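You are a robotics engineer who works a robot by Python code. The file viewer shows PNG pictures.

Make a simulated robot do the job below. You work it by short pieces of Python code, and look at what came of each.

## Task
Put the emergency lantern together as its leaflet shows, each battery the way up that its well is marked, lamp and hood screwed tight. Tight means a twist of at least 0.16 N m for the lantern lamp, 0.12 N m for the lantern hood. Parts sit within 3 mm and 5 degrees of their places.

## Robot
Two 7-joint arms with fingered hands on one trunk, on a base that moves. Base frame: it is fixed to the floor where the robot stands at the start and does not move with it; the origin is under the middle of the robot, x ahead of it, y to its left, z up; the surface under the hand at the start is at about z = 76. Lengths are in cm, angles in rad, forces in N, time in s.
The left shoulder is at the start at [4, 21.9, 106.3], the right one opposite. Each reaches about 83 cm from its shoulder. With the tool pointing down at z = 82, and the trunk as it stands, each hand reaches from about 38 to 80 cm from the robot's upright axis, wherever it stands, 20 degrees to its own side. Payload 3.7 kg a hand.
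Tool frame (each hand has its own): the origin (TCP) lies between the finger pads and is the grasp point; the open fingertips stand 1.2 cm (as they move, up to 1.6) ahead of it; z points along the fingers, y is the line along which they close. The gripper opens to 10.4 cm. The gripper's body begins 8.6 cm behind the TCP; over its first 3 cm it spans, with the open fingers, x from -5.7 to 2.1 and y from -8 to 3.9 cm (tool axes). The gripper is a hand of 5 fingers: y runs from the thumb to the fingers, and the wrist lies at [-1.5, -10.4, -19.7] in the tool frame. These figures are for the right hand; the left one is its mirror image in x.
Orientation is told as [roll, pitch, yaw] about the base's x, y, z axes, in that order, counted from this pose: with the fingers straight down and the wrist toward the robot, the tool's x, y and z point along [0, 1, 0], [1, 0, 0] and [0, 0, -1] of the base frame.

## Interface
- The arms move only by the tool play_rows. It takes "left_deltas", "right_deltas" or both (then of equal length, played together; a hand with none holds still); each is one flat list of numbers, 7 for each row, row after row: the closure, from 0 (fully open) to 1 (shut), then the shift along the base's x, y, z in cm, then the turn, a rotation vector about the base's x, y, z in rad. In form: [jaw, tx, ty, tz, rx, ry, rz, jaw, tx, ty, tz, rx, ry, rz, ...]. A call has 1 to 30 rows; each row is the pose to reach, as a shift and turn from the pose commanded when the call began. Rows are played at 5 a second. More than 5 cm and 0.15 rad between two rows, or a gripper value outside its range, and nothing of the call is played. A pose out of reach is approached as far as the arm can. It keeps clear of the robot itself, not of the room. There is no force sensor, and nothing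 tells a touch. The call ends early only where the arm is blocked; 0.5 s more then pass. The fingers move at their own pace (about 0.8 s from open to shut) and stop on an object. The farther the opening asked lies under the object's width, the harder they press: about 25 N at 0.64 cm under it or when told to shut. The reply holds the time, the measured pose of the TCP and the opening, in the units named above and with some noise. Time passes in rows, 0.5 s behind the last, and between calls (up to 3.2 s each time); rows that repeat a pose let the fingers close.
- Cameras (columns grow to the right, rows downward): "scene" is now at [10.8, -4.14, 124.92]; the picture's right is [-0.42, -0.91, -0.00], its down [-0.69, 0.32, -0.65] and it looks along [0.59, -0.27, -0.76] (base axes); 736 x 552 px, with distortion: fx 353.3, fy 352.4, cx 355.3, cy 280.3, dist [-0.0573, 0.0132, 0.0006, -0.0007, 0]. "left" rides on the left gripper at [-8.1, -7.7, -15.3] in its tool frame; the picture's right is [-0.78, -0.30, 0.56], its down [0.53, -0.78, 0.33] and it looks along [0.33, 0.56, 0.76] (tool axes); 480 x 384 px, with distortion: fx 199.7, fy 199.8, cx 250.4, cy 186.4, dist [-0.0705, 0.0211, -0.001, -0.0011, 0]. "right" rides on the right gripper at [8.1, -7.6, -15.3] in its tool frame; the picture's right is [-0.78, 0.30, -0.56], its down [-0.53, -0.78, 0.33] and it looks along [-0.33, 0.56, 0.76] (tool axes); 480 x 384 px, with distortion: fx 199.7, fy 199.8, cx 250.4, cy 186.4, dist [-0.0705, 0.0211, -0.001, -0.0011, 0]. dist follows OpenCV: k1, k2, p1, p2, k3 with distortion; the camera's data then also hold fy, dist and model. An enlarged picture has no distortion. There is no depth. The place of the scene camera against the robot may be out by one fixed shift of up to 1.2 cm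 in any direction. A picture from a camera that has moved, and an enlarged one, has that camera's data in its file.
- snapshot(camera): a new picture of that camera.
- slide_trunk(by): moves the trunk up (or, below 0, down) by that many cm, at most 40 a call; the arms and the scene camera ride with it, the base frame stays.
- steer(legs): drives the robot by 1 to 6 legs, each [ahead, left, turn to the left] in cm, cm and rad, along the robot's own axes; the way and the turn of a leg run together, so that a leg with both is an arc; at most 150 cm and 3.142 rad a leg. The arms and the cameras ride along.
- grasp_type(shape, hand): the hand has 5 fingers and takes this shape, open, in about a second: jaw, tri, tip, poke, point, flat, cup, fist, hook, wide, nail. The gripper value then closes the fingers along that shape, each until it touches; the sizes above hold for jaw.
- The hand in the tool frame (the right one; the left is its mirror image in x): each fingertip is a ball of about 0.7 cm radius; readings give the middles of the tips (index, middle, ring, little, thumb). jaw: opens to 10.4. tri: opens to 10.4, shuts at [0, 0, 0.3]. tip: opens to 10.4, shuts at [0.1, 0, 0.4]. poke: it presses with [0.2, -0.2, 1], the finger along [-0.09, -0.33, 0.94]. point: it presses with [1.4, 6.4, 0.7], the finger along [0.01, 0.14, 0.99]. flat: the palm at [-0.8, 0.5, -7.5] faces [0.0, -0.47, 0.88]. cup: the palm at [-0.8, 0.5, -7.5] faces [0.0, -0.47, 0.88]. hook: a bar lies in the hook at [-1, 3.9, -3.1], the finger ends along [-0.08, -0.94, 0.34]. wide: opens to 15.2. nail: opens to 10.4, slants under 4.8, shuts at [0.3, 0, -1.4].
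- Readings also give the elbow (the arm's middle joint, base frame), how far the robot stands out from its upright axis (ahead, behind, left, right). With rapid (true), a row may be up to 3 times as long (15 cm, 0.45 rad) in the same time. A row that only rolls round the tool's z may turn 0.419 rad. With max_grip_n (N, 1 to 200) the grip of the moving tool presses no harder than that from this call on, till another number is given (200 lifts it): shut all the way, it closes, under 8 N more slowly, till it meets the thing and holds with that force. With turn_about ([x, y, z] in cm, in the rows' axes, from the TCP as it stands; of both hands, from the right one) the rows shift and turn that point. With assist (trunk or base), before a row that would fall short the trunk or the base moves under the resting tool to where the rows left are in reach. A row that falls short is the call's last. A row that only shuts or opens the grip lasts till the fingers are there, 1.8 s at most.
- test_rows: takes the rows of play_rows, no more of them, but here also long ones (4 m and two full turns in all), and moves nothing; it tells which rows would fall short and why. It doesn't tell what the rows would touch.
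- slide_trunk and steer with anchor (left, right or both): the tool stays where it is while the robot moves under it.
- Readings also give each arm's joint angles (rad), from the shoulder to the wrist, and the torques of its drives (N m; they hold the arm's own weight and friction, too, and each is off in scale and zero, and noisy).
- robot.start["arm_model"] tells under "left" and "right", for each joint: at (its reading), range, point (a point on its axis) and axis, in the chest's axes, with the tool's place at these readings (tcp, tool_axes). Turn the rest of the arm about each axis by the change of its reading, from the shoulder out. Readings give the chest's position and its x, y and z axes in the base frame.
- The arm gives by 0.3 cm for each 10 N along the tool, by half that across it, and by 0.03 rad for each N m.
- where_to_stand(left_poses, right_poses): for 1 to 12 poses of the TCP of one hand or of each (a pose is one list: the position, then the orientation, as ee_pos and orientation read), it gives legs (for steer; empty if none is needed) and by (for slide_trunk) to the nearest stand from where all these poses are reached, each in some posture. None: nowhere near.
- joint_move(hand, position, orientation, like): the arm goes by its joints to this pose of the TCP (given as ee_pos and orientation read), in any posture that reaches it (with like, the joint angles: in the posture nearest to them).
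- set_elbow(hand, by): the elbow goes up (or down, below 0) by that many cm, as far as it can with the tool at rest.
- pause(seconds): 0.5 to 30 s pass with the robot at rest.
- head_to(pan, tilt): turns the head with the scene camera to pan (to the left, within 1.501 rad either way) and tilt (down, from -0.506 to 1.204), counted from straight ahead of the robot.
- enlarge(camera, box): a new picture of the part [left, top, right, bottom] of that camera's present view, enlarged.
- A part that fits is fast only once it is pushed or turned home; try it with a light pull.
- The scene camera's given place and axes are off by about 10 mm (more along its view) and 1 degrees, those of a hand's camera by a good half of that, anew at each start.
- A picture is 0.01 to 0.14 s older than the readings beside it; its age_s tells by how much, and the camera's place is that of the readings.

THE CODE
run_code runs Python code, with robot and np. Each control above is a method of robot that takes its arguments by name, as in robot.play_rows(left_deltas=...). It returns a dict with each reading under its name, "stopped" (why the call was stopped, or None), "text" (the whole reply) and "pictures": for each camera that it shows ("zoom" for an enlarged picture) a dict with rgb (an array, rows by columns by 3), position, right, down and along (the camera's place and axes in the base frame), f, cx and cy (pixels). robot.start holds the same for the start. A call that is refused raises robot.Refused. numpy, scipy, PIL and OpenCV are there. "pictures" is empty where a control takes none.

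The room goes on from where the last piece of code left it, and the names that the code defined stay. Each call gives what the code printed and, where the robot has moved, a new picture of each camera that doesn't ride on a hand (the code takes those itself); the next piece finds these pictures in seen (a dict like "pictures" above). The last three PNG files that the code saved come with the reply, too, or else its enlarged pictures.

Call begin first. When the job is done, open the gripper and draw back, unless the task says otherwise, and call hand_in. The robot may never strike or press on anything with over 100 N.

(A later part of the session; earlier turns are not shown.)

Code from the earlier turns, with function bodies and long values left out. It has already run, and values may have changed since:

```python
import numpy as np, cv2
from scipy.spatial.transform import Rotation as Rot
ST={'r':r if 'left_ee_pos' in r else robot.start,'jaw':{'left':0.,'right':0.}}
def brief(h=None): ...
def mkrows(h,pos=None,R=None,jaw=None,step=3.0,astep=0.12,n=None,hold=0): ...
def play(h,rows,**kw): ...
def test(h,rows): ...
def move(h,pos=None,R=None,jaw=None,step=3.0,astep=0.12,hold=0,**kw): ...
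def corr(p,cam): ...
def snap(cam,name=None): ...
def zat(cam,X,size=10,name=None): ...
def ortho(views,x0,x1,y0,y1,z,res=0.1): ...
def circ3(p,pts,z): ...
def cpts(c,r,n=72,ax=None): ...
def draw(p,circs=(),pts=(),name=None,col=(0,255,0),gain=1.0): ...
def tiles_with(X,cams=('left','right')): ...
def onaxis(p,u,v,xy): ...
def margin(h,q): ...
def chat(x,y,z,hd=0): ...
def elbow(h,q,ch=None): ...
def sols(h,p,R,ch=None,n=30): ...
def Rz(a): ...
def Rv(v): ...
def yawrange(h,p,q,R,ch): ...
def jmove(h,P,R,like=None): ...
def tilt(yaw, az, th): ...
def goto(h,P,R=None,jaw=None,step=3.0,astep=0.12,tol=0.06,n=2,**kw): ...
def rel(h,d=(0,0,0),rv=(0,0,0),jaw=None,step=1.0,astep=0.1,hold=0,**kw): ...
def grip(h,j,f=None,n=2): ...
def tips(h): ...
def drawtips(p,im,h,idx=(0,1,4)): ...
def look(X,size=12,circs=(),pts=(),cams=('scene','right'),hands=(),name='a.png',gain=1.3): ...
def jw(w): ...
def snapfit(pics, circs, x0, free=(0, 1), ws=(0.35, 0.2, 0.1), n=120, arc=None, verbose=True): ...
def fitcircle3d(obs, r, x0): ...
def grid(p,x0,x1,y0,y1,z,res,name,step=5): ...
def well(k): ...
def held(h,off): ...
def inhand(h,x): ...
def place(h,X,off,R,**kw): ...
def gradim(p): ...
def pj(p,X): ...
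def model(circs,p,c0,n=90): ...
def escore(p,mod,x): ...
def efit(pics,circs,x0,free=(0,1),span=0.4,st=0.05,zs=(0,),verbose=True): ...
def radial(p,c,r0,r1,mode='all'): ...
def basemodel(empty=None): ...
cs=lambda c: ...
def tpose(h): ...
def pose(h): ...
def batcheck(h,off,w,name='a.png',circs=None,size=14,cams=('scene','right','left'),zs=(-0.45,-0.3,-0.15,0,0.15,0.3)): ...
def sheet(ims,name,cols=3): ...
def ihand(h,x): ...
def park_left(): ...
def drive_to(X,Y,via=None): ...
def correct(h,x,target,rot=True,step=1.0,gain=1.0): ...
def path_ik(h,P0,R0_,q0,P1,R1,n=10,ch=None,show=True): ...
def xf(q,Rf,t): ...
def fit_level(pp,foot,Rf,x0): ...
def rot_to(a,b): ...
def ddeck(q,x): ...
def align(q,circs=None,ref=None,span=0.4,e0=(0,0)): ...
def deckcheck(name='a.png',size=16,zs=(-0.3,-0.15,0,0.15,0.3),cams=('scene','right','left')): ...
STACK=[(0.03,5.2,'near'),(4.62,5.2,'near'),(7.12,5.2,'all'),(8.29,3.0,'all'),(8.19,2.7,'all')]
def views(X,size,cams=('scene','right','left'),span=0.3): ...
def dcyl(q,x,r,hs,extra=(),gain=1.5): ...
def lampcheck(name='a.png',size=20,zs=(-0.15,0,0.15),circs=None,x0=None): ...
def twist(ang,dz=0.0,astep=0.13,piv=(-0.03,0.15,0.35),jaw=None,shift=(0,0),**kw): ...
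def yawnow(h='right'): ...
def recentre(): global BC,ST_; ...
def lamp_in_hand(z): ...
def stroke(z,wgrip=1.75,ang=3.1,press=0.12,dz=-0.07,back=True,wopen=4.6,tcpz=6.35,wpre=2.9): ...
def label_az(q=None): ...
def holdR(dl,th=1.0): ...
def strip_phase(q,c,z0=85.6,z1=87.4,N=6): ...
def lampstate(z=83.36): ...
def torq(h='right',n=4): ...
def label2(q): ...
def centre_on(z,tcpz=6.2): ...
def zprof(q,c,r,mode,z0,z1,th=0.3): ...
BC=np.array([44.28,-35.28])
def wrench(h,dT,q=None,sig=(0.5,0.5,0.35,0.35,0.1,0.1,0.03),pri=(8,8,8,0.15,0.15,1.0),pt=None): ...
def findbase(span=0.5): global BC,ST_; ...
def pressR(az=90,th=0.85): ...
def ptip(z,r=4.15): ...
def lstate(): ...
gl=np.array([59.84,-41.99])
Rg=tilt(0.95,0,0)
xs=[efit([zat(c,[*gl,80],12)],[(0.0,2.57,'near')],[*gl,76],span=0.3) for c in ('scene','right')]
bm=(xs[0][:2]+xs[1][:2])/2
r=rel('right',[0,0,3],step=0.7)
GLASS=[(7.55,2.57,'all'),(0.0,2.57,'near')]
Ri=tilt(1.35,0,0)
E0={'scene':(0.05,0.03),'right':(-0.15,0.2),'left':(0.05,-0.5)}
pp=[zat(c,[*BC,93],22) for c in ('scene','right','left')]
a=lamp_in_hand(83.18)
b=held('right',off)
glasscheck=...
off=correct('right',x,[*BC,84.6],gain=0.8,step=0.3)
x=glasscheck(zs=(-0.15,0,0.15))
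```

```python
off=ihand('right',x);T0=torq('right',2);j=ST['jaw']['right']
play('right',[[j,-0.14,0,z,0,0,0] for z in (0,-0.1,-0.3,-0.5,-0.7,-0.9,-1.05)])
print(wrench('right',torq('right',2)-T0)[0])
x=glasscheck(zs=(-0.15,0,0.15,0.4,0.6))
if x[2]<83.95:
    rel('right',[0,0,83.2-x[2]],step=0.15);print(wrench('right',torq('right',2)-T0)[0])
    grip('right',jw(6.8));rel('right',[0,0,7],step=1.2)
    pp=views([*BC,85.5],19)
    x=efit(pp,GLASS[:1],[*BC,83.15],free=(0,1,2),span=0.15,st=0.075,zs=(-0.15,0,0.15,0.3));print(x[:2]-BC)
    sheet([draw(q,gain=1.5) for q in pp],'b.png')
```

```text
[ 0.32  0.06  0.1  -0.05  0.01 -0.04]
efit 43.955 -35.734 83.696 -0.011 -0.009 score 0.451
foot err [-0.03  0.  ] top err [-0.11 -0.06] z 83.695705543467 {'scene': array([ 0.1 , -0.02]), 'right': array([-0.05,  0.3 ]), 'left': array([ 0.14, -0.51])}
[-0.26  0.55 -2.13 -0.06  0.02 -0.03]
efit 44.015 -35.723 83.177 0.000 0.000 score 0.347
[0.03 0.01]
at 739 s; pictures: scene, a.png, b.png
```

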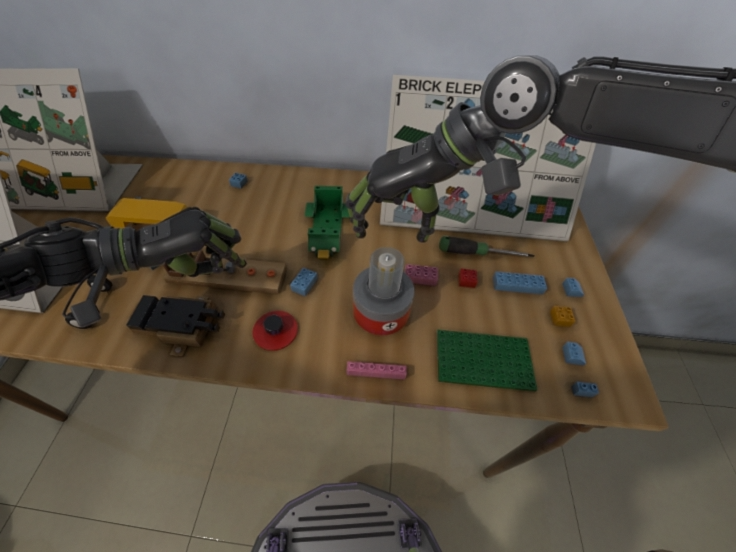

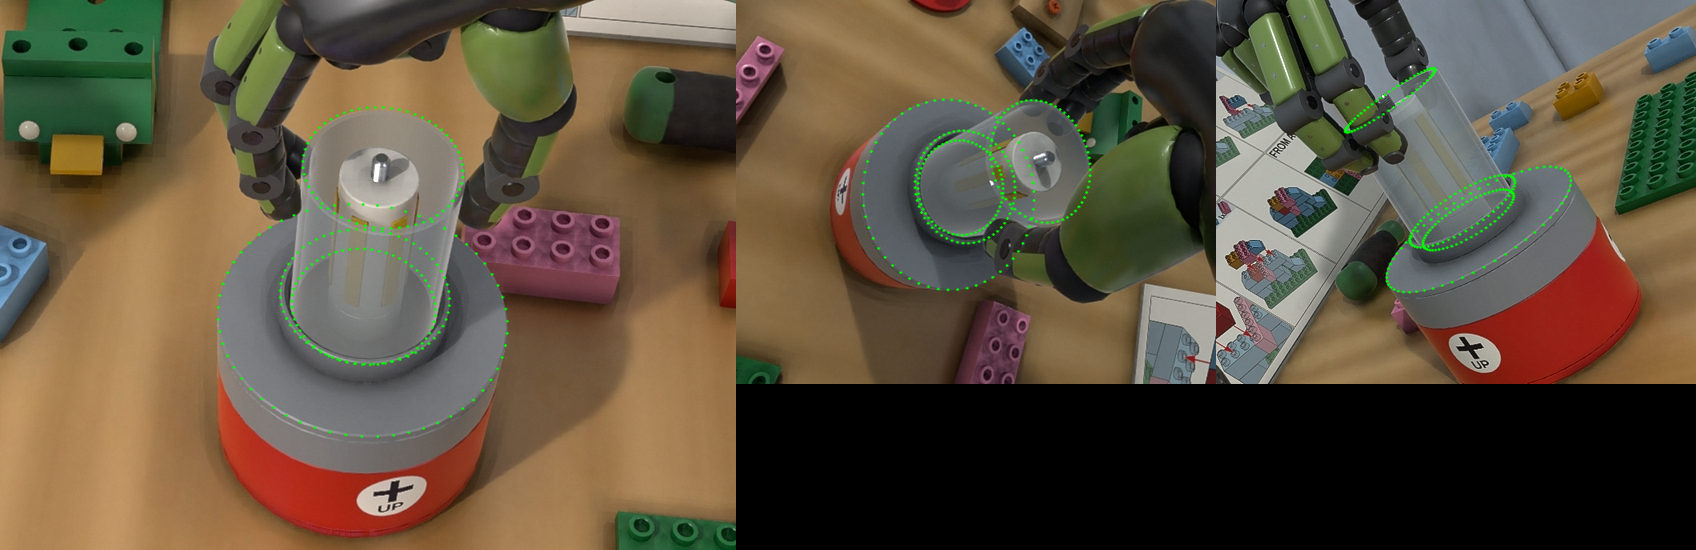

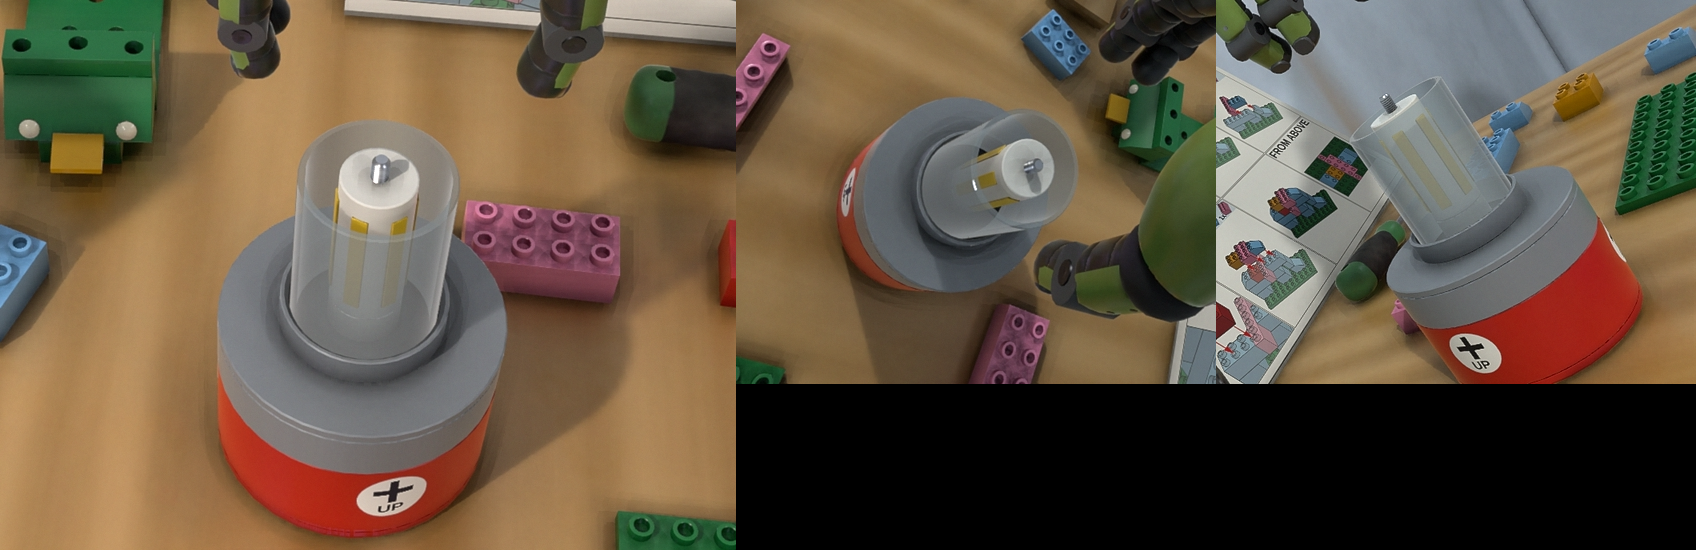

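```python
pp=views([*BC,86.5],20)
xl=efit(pp,[(7.33,1.3,'all'),(8.25,0.22,'all')],[*BC,83.18],free=(0,1,2),span=0.2,zs=(-0.1,0,0.1,0.2));print(xl[:2]-BC);LS=xl[:2]-BC
move('left',[44,2,94],tilt(-1.25,-1.25,0.7),step=2.5)
hd=np.array([40.78,-16.47]);Rg=tilt(1.0,0,0)
move('right',[44,-33,101],Rg);move('right',[*hd,98],Rg,jaw=jw(4.8));goto('right',[*hd,83],Rg,step=2,n=1);brief('right')
pp=[zat(c,[*hd,77.5],9) for c in ('scene','right','left')]
xs=[efit([q],[(0.3,4.0,'all')],[*hd,76],span=0.7,st=0.07) for q in pp]
for q,x in zip(pp,xs): print(zprof(q,x[:2],4.0,'near',75.7,76.8),zprof(q,x[:2],1.55,'near',76.2,79.2),zprof(q,x[:2],1.55,'far',78,79.2))
sheet([draw(q,[[*x[:2],76.3,4.0],[*x[:2],78.72,1.55]],gain=1.8) for q,x in zip(pp,xs)],'a.png')
```

```text
efit 43.953 -35.748 83.324 0.000 0.000 score 0.612
[-0.03 -0.01]
right t 747.9 pos [41.02, -16.34, 83.1] rpy [-0.008, -0.003, 1.003] w 4.74 q [1.628, 0.175, -2.04, 1.689, 1.018, -0.599, 0.89] stopped None
efit 40.789 -16.445 76.000 0.000 0.000 score 0.543
efit 40.715 -16.393 76.000 0.000 0.000 score 0.537
efit 40.786 -16.840 76.000 0.000 0.000 score 0.518
[(75.94, 0.62), (76.3, 0.65), (76.52, 0.52)] [(76.4, 0.3), (76.62, 0.36), (77.08, 0.48), (78.2, 0.43), (78.28, 0.42), (78.36, 0.43), (78.44, 0.45), (78.76, 0.36)] [(78.7, 0.57)]
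[(75.94, 0.6), (76.24, 0.55), (76.6, 0.48)] [(76.96, 0.45), (78.28, 0.44), (78.34, 0.44), (78.38, 0.44), (78.66, 0.38), (78.76, 0.37), (78.8, 0.37)] [(78.78, 0.56)]
[(75.86, 0.63), (76.1, 0.32), (76.28, 0.63), (76.42, 0.44)] [(76.5, 0.41), (76.58, 0.39), (77.16, 0.57), (78.36, 0.3), (78.56, 0.41)] [(78.7, 0.7)]
at 748 s; pictures: scene, a.png
```

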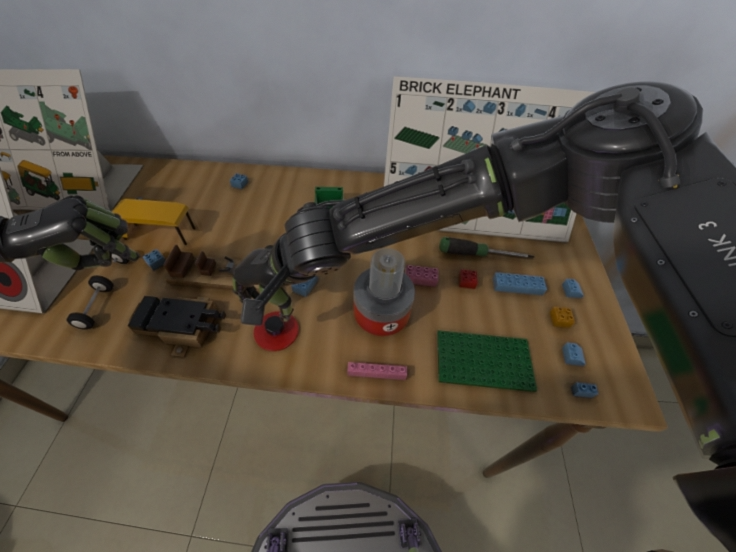

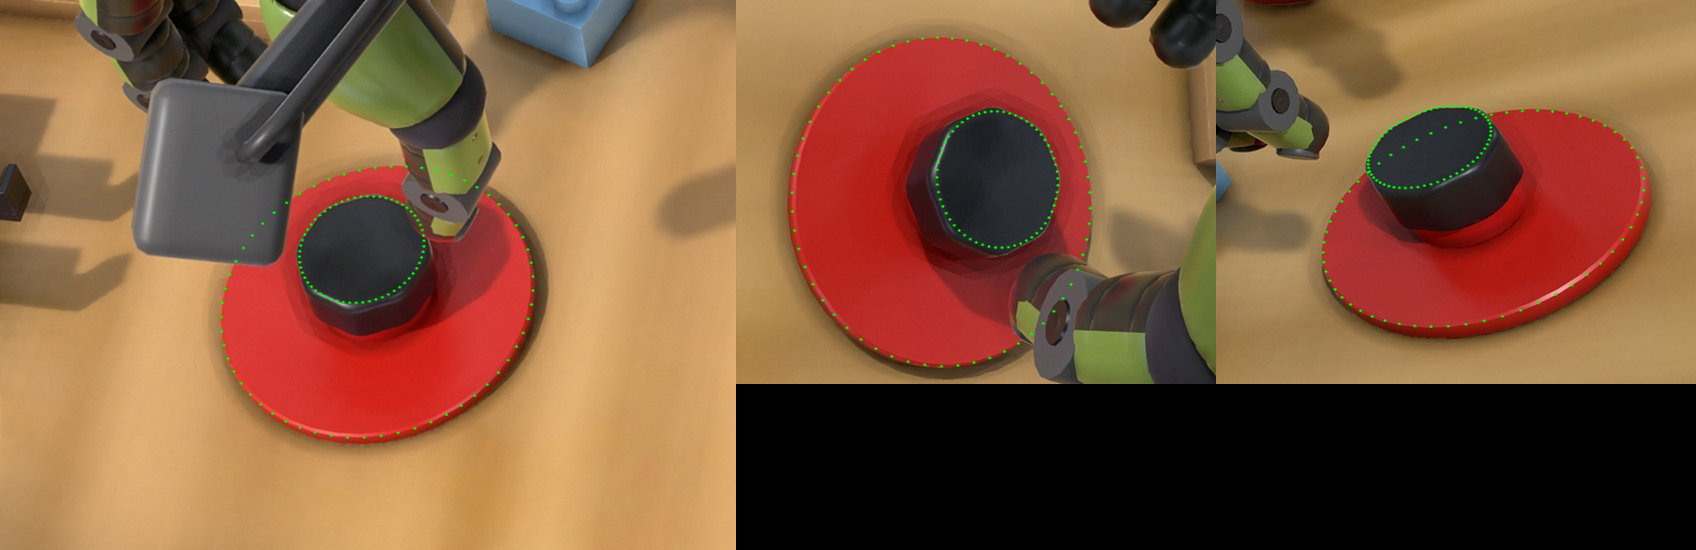

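```python
def octmod(a0,rf,z):
    P=[];T=[]
    for k in range(8):
        a=a0+k*np.pi/4;n=np.array([np.cos(a),np.sin(a),0]);t=np.array([-np.sin(a),np.cos(a),0])
        for s in np.linspace(-0.36,0.36,7): P.append(n*rf+t*s*rf+[0,0,z]);T.append(t)
    return np.array(P),np.array(T)
def octfit(q,c):
    best=max(((escore(q,octmod(a,rf,2.68),np.array(c)),a,rf) for a in np.radians(np.arange(0,45,1.5)) for rf in np.arange(1.42,1.65,0.03)));return best
fits=[octfit(q,x[:3]) for q,x in zip(pp[:2],xs[:2])];print([(round(f[0],2),round(np.degrees(f[1]),1),round(f[2],2)) for f in fits])
a0=fits[1][1];yw=a0+np.round((1.0-a0)/(np.pi/4))*np.pi/4;print(yw);Rg=tilt(yw,0,0)
bm=(xs[0][:2]+xs[1][:2])/2
goto('right',[*bm,81],Rg,step=1,n=1);goto('right',[*bm,78.42],Rg,step=0.7,n=1);print(tips('right')[[0,1,4]])
r=grip('right',jw(3.4),None,1);r=grip('right',jw(2.3),None,2);print(r['right_gripper_width'],r['right_fingertips'])
r=rel('right',[0,0,3],step=0.7);print(r['right_gripper_width'],r['right_fingertips'])
HOOD=[(0.33,4.0,'all'),(0.0,4.0,'near'),(2.7,1.56,'far')]
pp=[zat(c,[*hd,80.5],10) for c in ('scene','right','left')]
for q,x_ in zip(pp,xs): q['position']=q['position']-np.r_[x_[:2]-xs[0][:2],0]
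x=efit(pp,HOOD,[*bm,79],free=(0,1,2,3,4),span=0.225,st=0.075,zs=(-0.3,-0.15,0,0.15,0.3))
sheet([drawtips(q,dcyl(q,x,4.0,[0.33]),'right') for q in pp],'a.png');off=ihand('right',x);print(off)
```

```text
[(np.float64(0.5), np.float64(16.5), np.float64(1.57)), (np.float64(0.57), np.float64(16.5), np.float64(1.57))]
1.0733774899765127
[[ 41.43 -13.22  78.07]
 [ 42.94 -14.02  77.97]
 [ 39.11 -19.05  78.11]]
2.61 [[0.85, 1.98, 0.34], [-0.92, 2.06, 0.31], [-2.55, -0.8, -6.23], [-3.61, -0.69, -6.71], [0.0, -2.1, 0.3]]
2.65 [[0.93, 2.1, 0.34], [-0.87, 2.1, 0.38], [-2.47, -0.41, -6.5], [-3.72, -0.58, -7.02], [0.0, -2.1, 0.3]]
efit 40.946 -16.161 78.839 0.005 0.026 score 0.404
[-0.19  0.24  2.65]
at 755 s; pictures: scene, a.png
```

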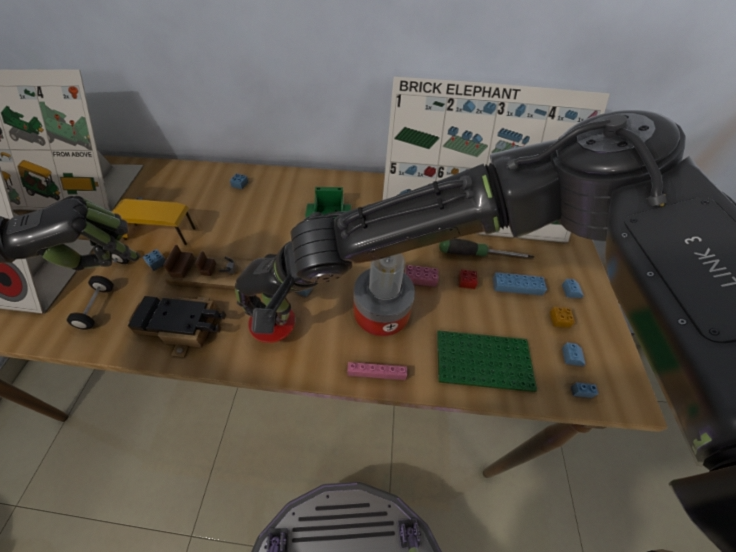

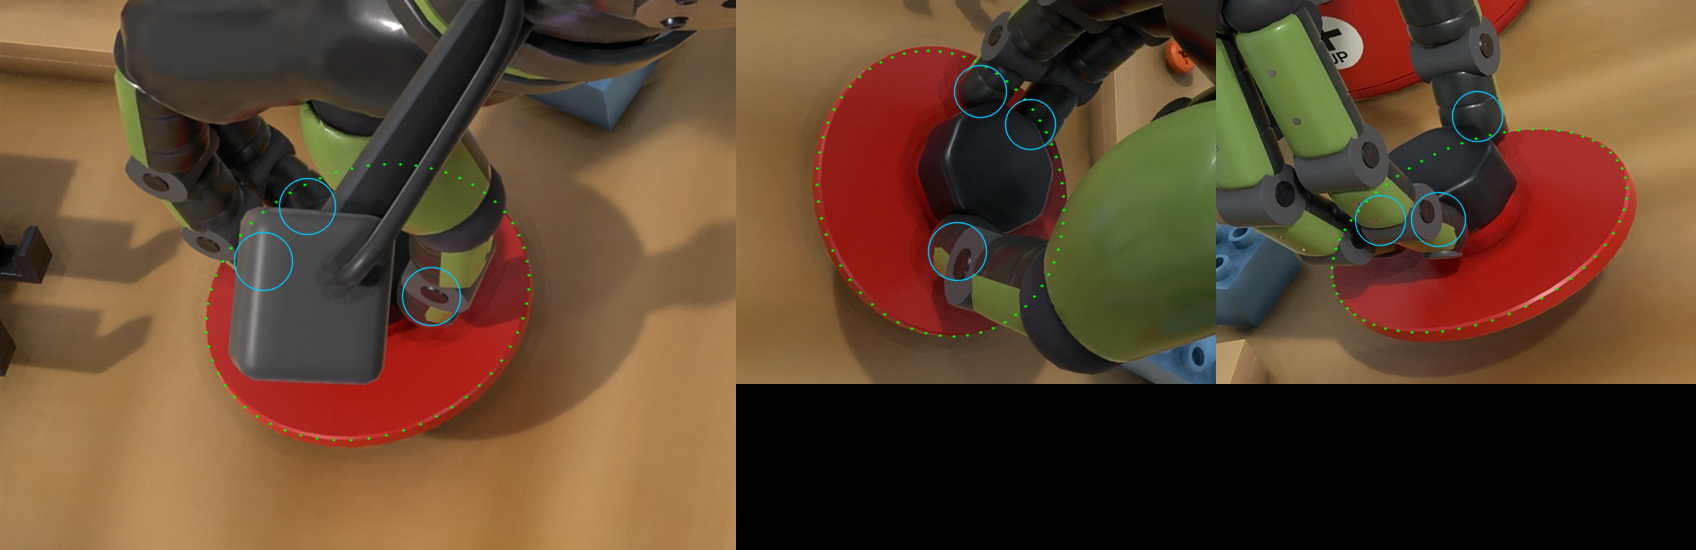

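```python
off=np.array([0,0.1,2.6])
move('right',[41,-16,98],Rg,step=2.5)
Ri=tilt(1.75,0,0)
move('right',np.r_[BC,95.5]-Ri@off,Ri,step=2)
Rl=tilt(-1.35,-1.35,0.8);Pl=[45.5,-17,86.5]
print(test('left',mkrows('left',Pl,Rl))[:100]);move('left',[45,-12,90],Rl,step=2);move('left',Pl,Rl,step=1.5);brief('left');print(snap('left')['position'])
findbase();goto('right',np.r_[BC,93.2]-Ri@off,Ri,step=1,n=1)
TOPS=STACK+[(14.72,2.57,'all'),(14.6,1.3,'near')]
def views2(size=20,zc=86.5,span=0.4,cams=('scene','right','left')):
    pp=[]
    for c in cams:
        q=zat(c,[*BC,zc],size)
        if c=='left':
            x=efit([q],[(0.03,5.2,'near'),(4.62,5.2,'near'),(7.12,5.2,'all'),(8.29,3.0,'near')],np.r_[BC,76]+EL,free=(0,2),span=0,zs=np.arange(-0.5,0.51,0.05),verbose=False)
            x=efit([q],[(0.03,5.2,'near'),(4.62,5.2,'near'),(7.12,5.2,'all'),(8.29,3.0,'near')],x[:3],free=(0,1,2),span=0.2,verbose=False)
            e=x[:3]-np.r_[BC,76];q=dict(q);q['position']=q['position']-e;q['e']=e
        else:
            q=align(q,STACK,e0=E0[c],span=span);E0[c]=tuple(q['e'])
        pp.append(q)
    return pp
EL=np.array([0.05,-0.2,0.1])
pp=views2();print([q['e'] for q in pp])
x=efit(pp,HOOD,held('right',off),free=(0,1,2,3,4),span=0.3,st=0.075,zs=(-0.45,-0.3,-0.15,0,0.15,0.3));print(x[:2]-BC-LS)
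sheet([dcyl(q,x,4.0,[0,0.33],[[*BC,83.12,5.2],[*BC,76,5.2],[*(BC+LS),90.55,1.3],[*(BC+LS),91.45,0.25]]) for q in pp],'a.png')
draw(zat('left',[*BC,92],8),name='b.png',gain=1.7);
```

```text
every row is in reach
left fingertips at the last pose, as now bent (base frame): [[45.3, -17.3, 86.
left t 763.9 pos [45.46, -16.97, 86.45] rpy [0.0, -0.805, -1.349] w 0.0 q [1.203, 0.89, -1.749, 1.496, 0.157, 0.733, 0.984] stopped None
[34.51 -3.18 91.83]
efit 44.055 -35.748 76.000 0.000 0.000 score 0.491
[array([0.05, 0.04]), array([-0.14,  0.2 ]), array([-0.14, -0.11,  0.17])]
efit 44.290 -35.849 93.205 0.004 -0.007 score 0.574
[ 0.32 -0.06]
at 766 s; pictures: scene, a.png, b.png
```

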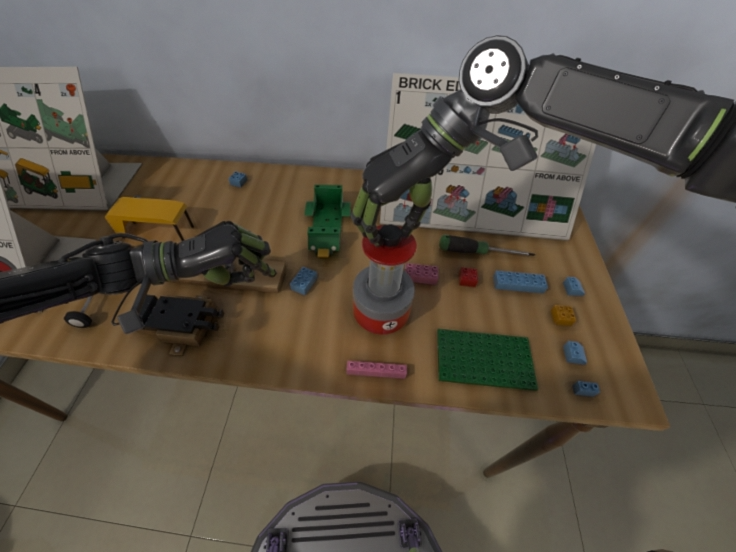

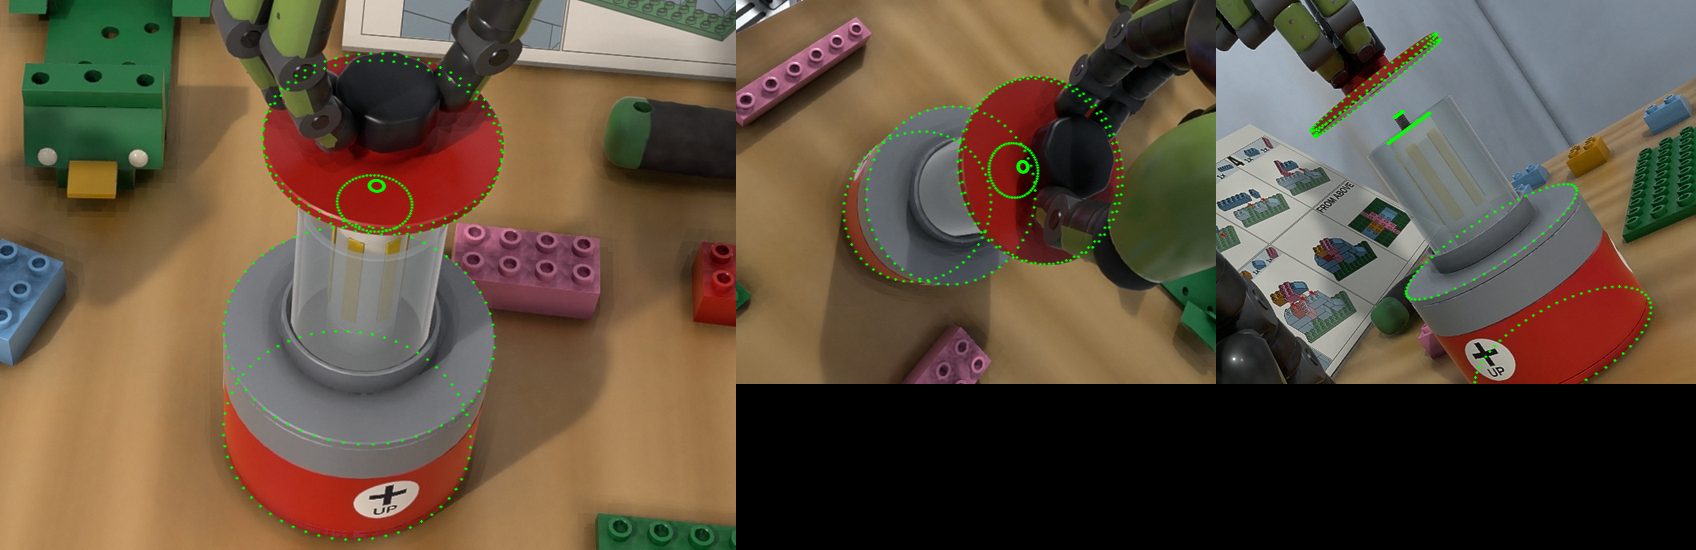

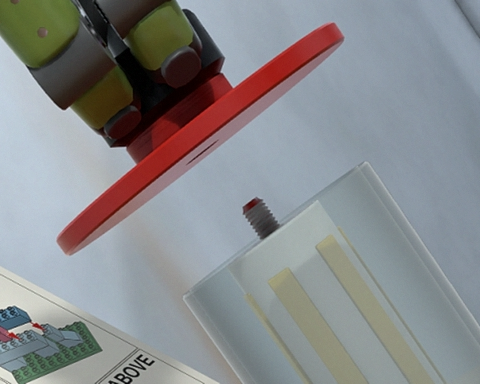

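```python
HS=BC+LS
off=correct('right',x,[*HS,91.85],gain=0.5,step=0.4)
def hoodcheck(x0=None,zs=(-0.15,0,0.15),cams=('scene','right','left'),show=True):
    pp=views2(cams=cams)
    x=efit(pp,HOOD,held('right',off) if x0 is None else x0,free=(0,1,2,3,4),span=0.225,st=0.075,zs=zs);print('err',x[:2]-BC-LS,'z %.3f'%x[2],[q['e'] for q in pp])
    if show:
        sheet([dcyl(q,x,4.0,[0,0.33],[[*BC,83.12,5.2],[*BC,76,5.2]]) for q in pp],'a.png');draw(zat('left',[*BC,91.3],7),name='b.png',gain=1.7)
    return x
x=hoodcheck()
```

```text
efit 44.026 -35.864 91.912 -0.015 0.023 score 0.601
err [ 0.05 -0.07] z 91.912 [array([0.05, 0.04]), array([-0.26,  0.19]), array([-0.14, -0.11,  0.17])]
at 768 s; pictures: scene, a.png, b.png
```

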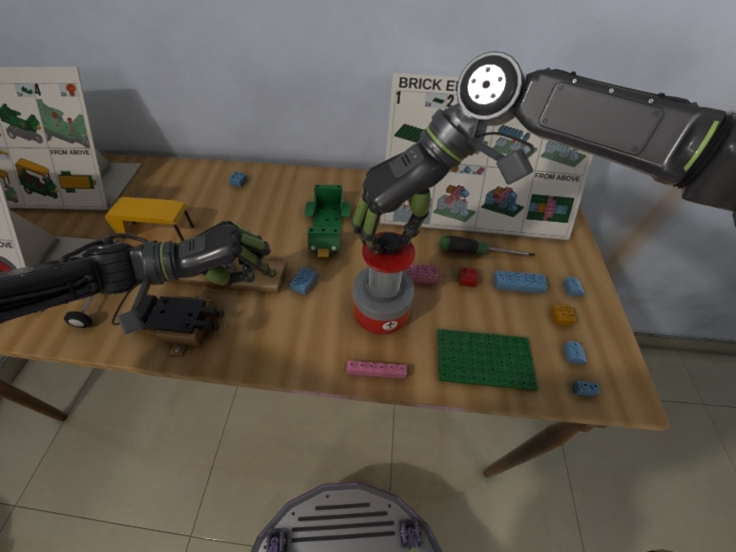

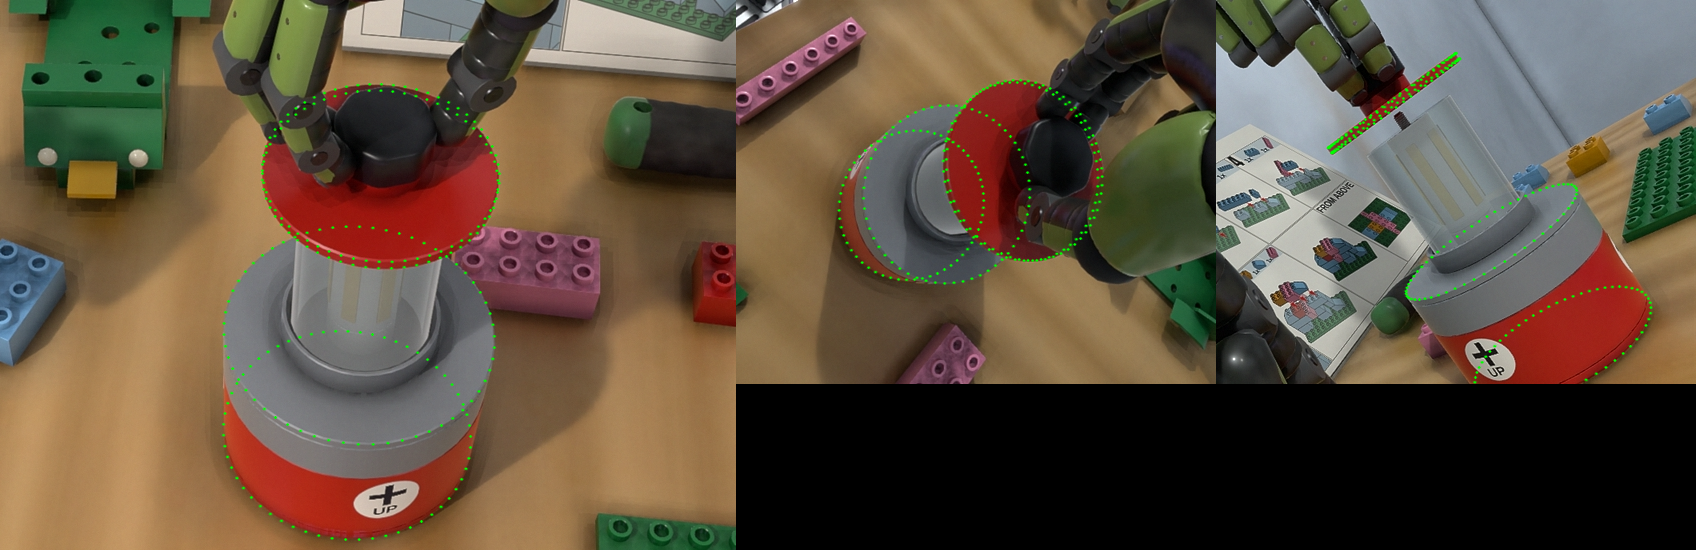

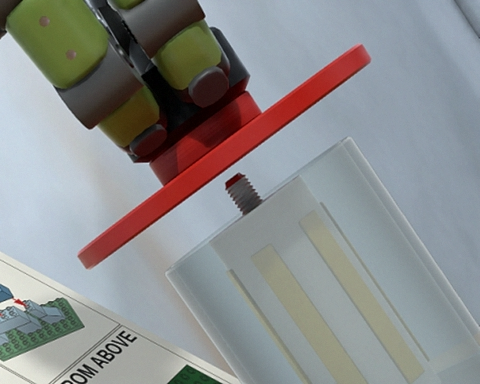

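```python
off=ihand('right',x);T0=torq('right',3);j=ST['jaw']['right']
play('right',[[j,-0.04,0.05,z,0,0,0] for z in (0,-0.15,-0.3,-0.45,-0.6,-0.75,-0.88)])
print(wrench('right',torq('right',3)-T0)[0])
x=hoodcheck(zs=(-0.15,0,0.15,0.3,0.45))
```

```text
[ 1.36 -0.86 -2.33 -0.03 -0.03 -0.02]
efit 44.007 -35.823 91.173 0.001 0.006 score 0.616
err [ 0.03 -0.03] z 91.173 [array([0.07, 0.02]), array([-0.09,  0.16]), array([-0.13, -0.11,  0.18])]
at 772 s; pictures: scene, a.png, b.png
```

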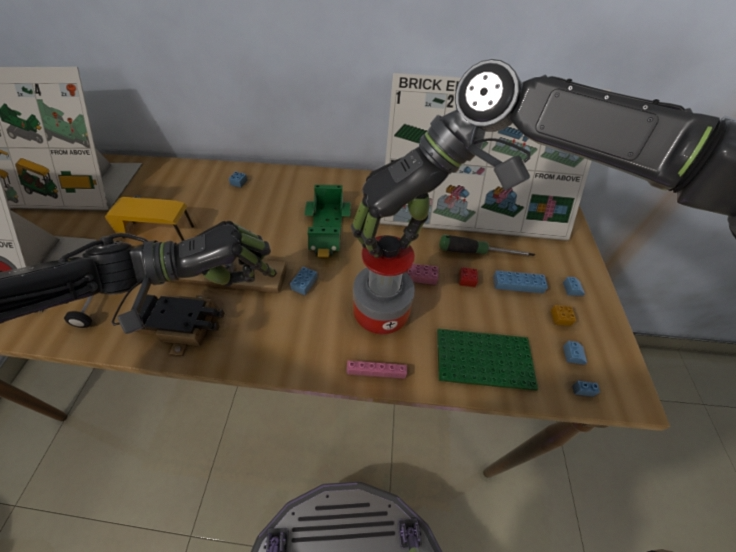

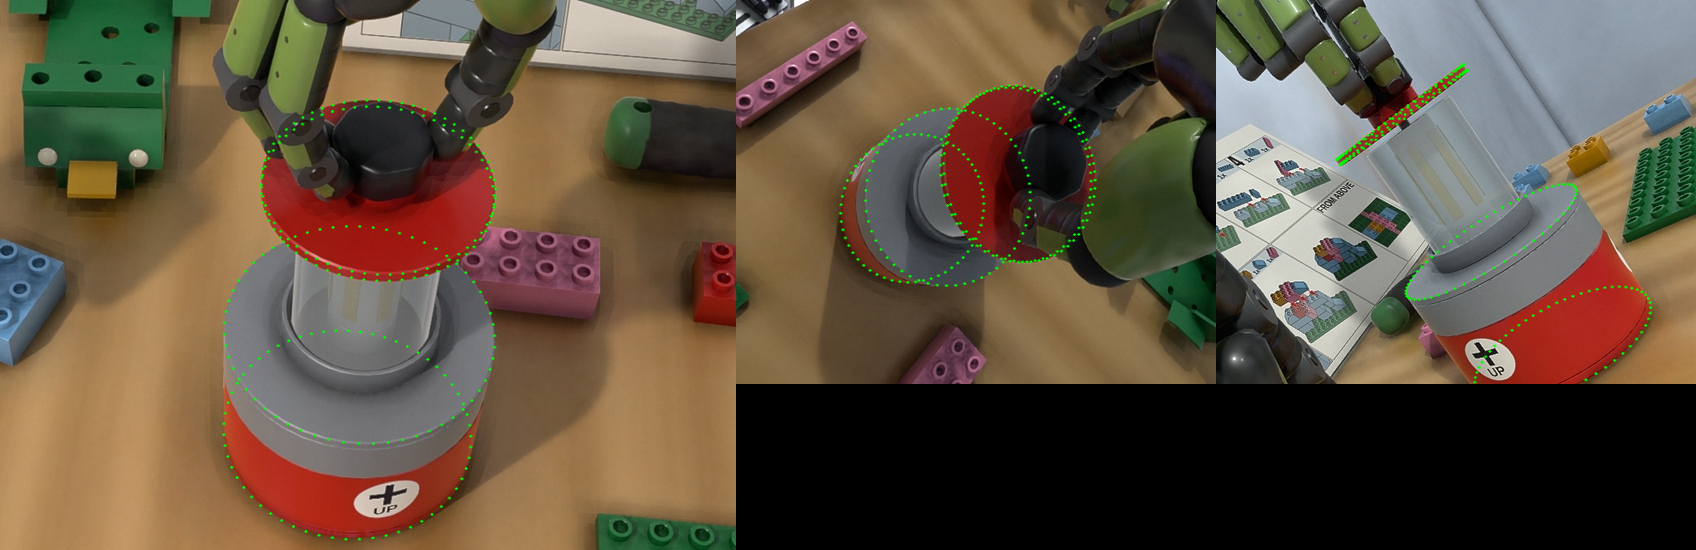

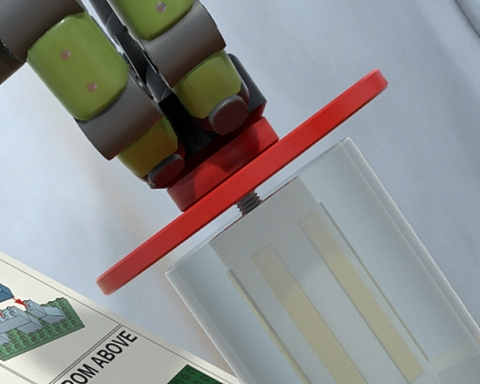

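```python
rel('right',[0,0,-0.06])
r=twist(-0.75*np.pi,-0.06,piv=(0,0,0));print(r['right_gripper_width'],r['right_fingertips'])
x=hoodcheck(x0=np.r_[BC+LS,91.15],zs=(-0.075,0,0.075));print(label_az())
```

```text
2.67 [[0.93, 1.97, 0.35], [-0.9, 1.94, 0.39], [-2.47, -0.41, -6.5], [-3.72, -0.58, -7.02], [0.06, -1.97, 0.33]]
efit 44.009 -35.829 91.134 -0.003 0.003 score 0.596
err [ 0.04 -0.04] z 91.134 [array([0.19, 0.  ]), array([ 0.04, -0.05]), array([-0.04, -0.12,  0.16])]
[174.  202.3]
at 777 s; pictures: scene, a.png, b.png
```

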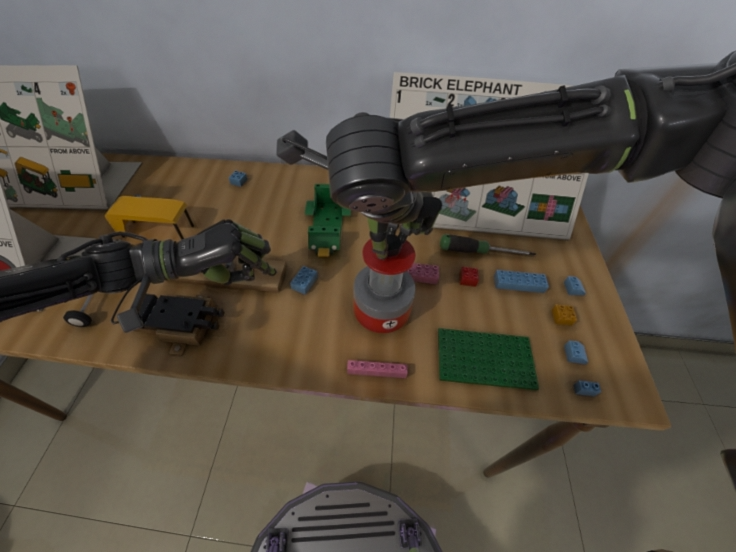

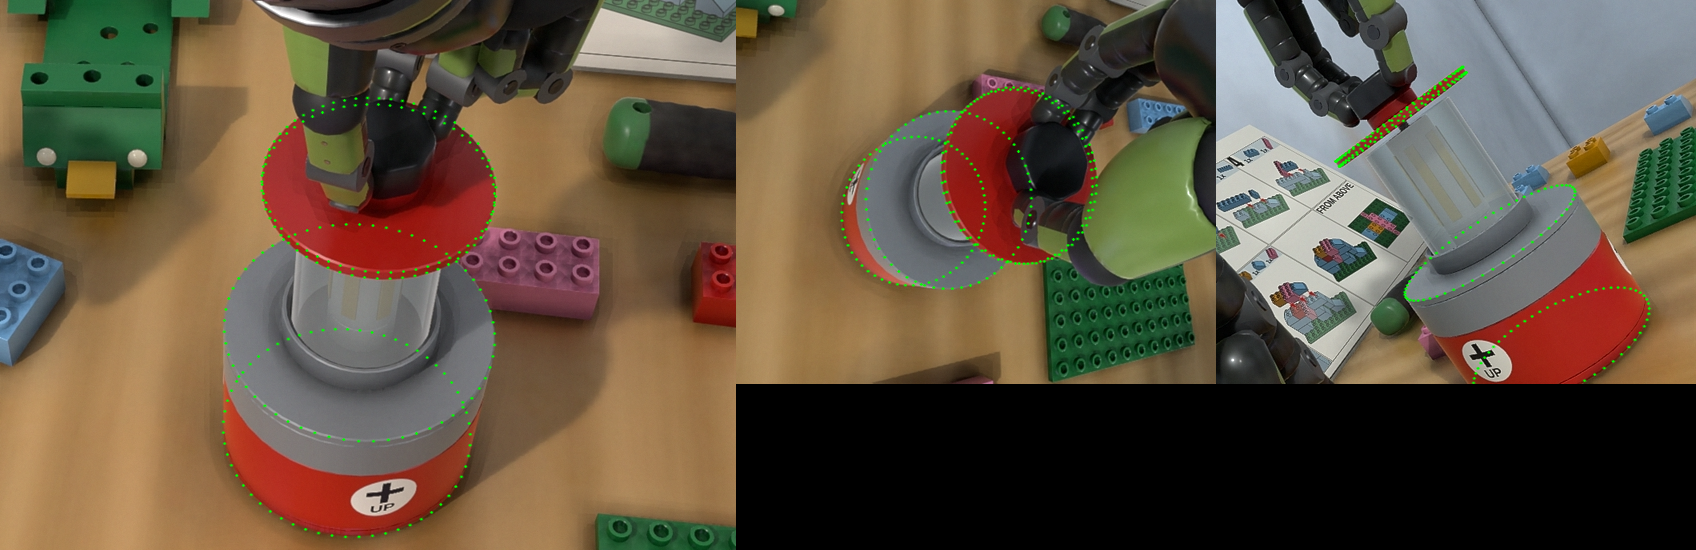

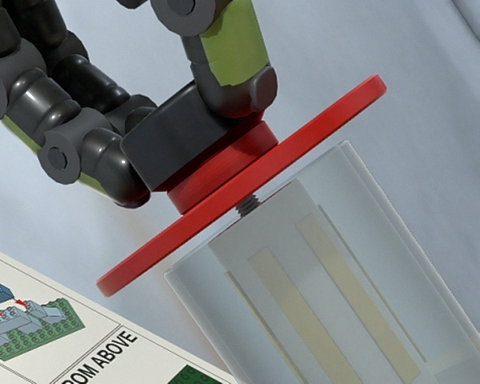

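```python
def hood_in_hand(z):
    p,R=pose('right');q=zat('right',[*(BC+LS),z+0.5],10)
    x=efit([q],HOOD,[*(BC+LS),z],span=0.6,st=0.06,verbose=False)
    c=np.r_[x[:2],p[2]];o=octfit(q,x[:3]);return R.T@(c-p),o[1],p
a=hood_in_hand(91.13);CG=a[0][:2];print(a,yawnow())
def wrap(a,m): return (a+m/2)%m-m/2
def hood_centre(z,y0=None,tcpz=2.6):
    a=hood_in_hand(z);p,R=pose('right');y=yawnow();yt=y+wrap(a[1]-y,np.pi/4)
    d=R@np.r_[a[0][:2],0]-tilt(yt,0,0)@np.r_[CG,0];d[2]=z+tcpz-p[2];rv=Rot.from_matrix(tilt(yt,0,0)@R.T).as_rotvec()
    rel('right',d,rv,astep=0.12);return a[0][:2],round(yt,2)
def hstroke(z,wgrip=2.35,end=-0.55,start=2.5):
    c=hood_centre(z);j1=jw(3.4);j2=jw(wgrip)
    r=play('right',[[j1,0,0,0,0,0,0]]*2+[[j2,0,0,0,0,0,0]]*3+[[j2,0,0,-0.08,0,0,0]]);wd=r['right_gripper_width']
    ang=np.pi*np.round((yawnow()-end)/(np.pi/4))/4
    r=twist(-ang,-0.06,piv=(0,0,0));tq=r['right_joint torques']
    grip('right',jw(5.0));twist(np.round((start-yawnow())/(np.pi/4))*np.pi/4,0.1,piv=(0,0,0),astep=0.15);print(c,'ang',round(ang,2),'w',wd,tq)
grip('right',jw(5.0));twist(np.pi,0.1,piv=(0,0,0),astep=0.15)
recentre();x=hoodcheck(x0=np.r_[BC+LS,91.13],zs=(-0.075,0),show=False);ZH=[x[2]];lab=label_az();print(lab)
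for k in range(3):
    hstroke(ZH[-1]);x=hoodcheck(x0=np.r_[BC+LS,ZH[-1]],zs=(-0.075,0));recentre();EL=np.array([-0.1,-0.12,0.15]);ZH.append(x[2]);l2=label_az();print('label',l2,BC)
    if ZH[-2]-ZH[-1]<0.015 or len(l2)!=len(lab) or abs(l2[0]-lab[0])>10: break
    lab=l2
print(np.round(ZH,3).tolist())
```

```text
(array([-0.09,  0.22, -0.  ]), np.float64(0.1832595714594046), array([ 43.94, -35.69,  93.64])) -0.6105805188911274
efit 44.128 -35.822 91.135 -0.001 0.007 score 0.585
err [ 0.02 -0.  ] z 91.135 [array([0.05, 0.04]), array([-0.16,  0.23]), array([-0.18, -0.08,  0.15])]
[173.8 202.3]
(array([-0.26, -0.02]), np.float64(2.57)) ang 3.14 w 2.73 [12.44, 0.23, 5.42, -0.3, 0.41, -0.71, -0.12]
efit 44.131 -35.830 91.090 -0.002 0.007 score 0.596
err [ 0.02 -0.01] z 91.090 [array([0.63, 0.14]), array([0.49, 0.14]), array([ 0.6 , -0.14,  0.14])]
label [165.8 194.2] [ 44.73 -35.7 ]
(array([-0.4 , -0.21]), np.float64(2.54)) ang 3.14 w 2.62 [12.68, -0.29, 5.84, -0.07, 0.7, -0.3, -0.07]
efit 44.689 -35.710 91.029 0.002 0.003 score 0.593
err [-0.01 -0.  ] z 91.029 [array([ 0.46, -0.27]), array([ 0.23, -0.26]), array([ 0.39, -0.4 ,  0.19])]
label [158.2 186.8] [ 45.14 -35.99]
(array([-0.16, -0.24]), np.float64(2.59)) ang 3.14 w 2.74 [13.16, -0.51, 6.6, -0.71, 0.4, -0.43, -0.07]
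efit 45.100 -36.028 90.971 0.001 0.006 score 0.599
err [-0.   -0.02] z 90.971 [array([ 0.43, -0.04]), array([0.18, 0.12]), array([ 0.4 , -0.2 ,  0.17])]
label [152.5 181. ] [ 45.52 -36.06]
[91.135, 91.09, 91.029, 90.971]
at 829 s; pictures: scene, a.png, b.png
```

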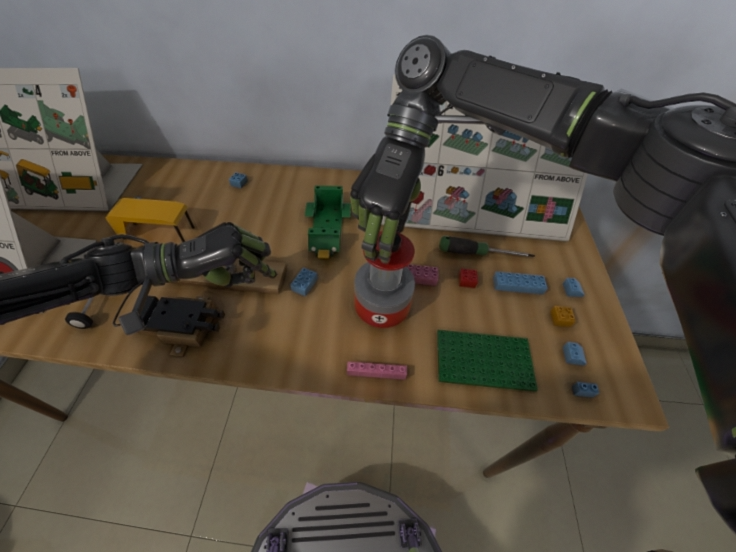

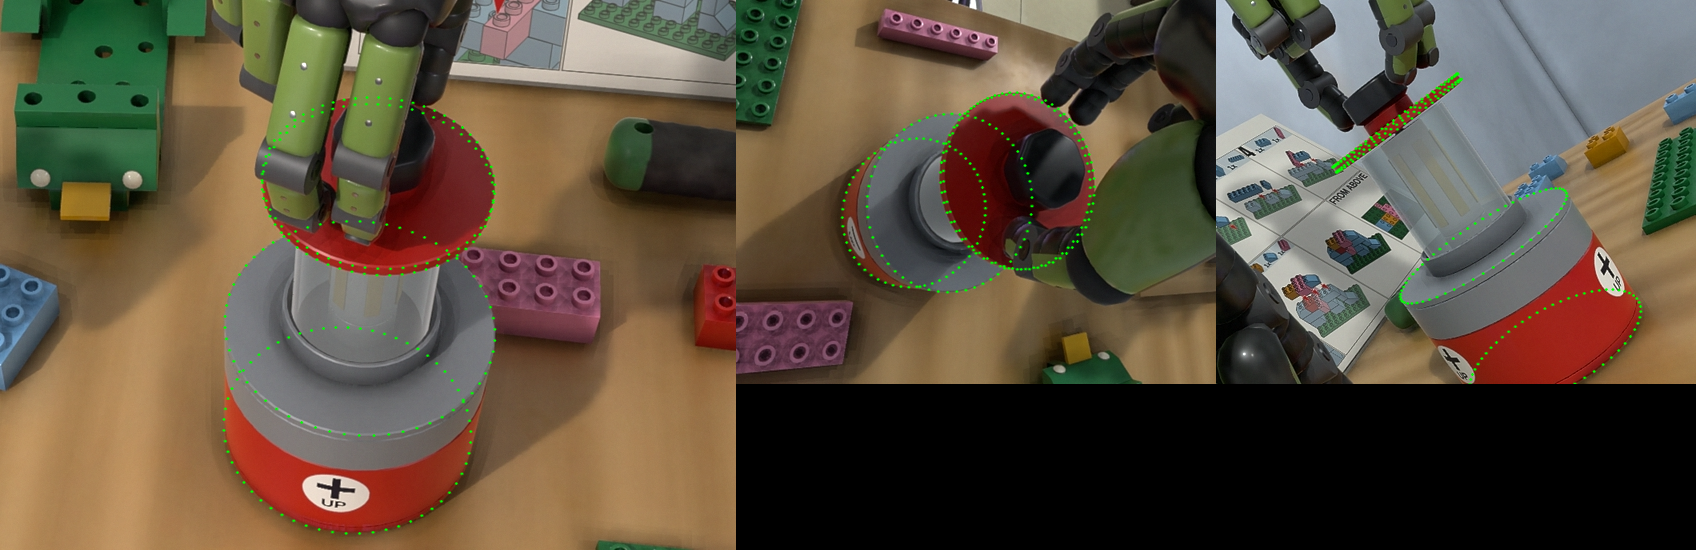

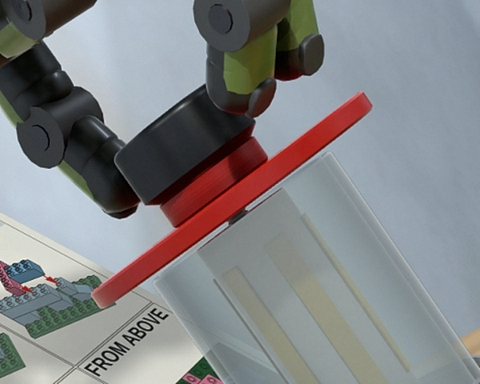

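```python
CG=np.array([-0.02,0.08])
def hstroke(z,wgrip=2.35,end=-0.55,start=2.5,shift=(-0.45,0.25)):
    c=hood_centre(z);j1=jw(3.4);j2=jw(wgrip)
    r=play('right',[[j1,0,0,0,0,0,0]]*2+[[j2,0,0,0,0,0,0]]*3+[[j2,0,0,-0.08,0,0,0]]);wd=r['right_gripper_width']
    ang=np.pi*np.round((yawnow()-end)/(np.pi/4))/4
    r=twist(-ang,-0.06,piv=(0,0,0),shift=shift);tq=r['right_joint torques']
    grip('right',jw(5.0));twist(np.round((start-yawnow())/(np.pi/4))*np.pi/4,0.1,piv=(0,0,0),astep=0.15);print(c,'ang',round(ang,2),'w',wd,tq)
lab=l2
for k in range(3):
    hstroke(ZH[-1]);findbase(0.8);E0['scene']=(0.05,0.03);E0['right']=(-0.17,0.2);x=hoodcheck(x0=np.r_[BC+LS,ZH[-1]],zs=(-0.075,0));ZH.append(x[2]);l2=label_az();print('label',l2,BC)
    if ZH[-2]-ZH[-1]<0.025 or len(l2)!=len(lab) or abs(l2[0]-lab[0])>12 or np.linalg.norm(BC-[50,-41.2])<6.5: break
    lab=l2
print(np.round(ZH,3).tolist())
```

```text
(array([-0.1 , -0.13]), np.float64(2.59)) ang 3.14 w 2.69 [12.62, -1.48, 7.1, 0.22, 0.53, 0.06, -0.04]
efit 45.317 -36.220 76.000 0.000 0.000 score 0.499
efit 45.232 -36.279 90.934 0.001 0.002 score 0.594
err [-0.   -0.02] z 90.934 [array([0.05, 0.04]), array([-0.29,  0.12]), array([ 0.01, -0.16,  0.16])]
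label [145.2 174. ] [ 45.27 -36.25]
(array([ 0.13, -0.31]), np.float64(2.67)) ang 3.14 w 2.62 [11.47, -1.73, 6.31, 0.03, 0.41, 0.54, 0.08]
efit 45.018 -36.078 76.000 0.000 0.000 score 0.499
efit 44.925 -36.131 90.887 0.003 0.002 score 0.626
err [-0.01 -0.01] z 90.887 [array([0.05, 0.03]), array([-0.28,  0.18]), array([-0.  , -0.13,  0.18])]
label [141.8 170.2] [ 44.97 -36.11]
(array([ 0.09, -0.11]), np.float64(2.72)) ang 3.14 w 2.66 [12.41, -1.66, 7.15, -0.38, 0.12, 0.4, 0.02]
efit 44.631 -36.062 76.000 0.000 0.000 score 0.498
efit 44.521 -36.106 90.858 0.001 -0.002 score 0.613
err [-0.03 -0.  ] z 90.858 [array([0.05, 0.03]), array([-0.29,  0.07]), array([ 0.  , -0.23,  0.15])]
label [137.2 166. ] [ 44.58 -36.09]
[91.135, 91.09, 91.029, 90.971, 90.934, 90.887, 90.858]
at 874 s; pictures: scene, a.png, b.png
```

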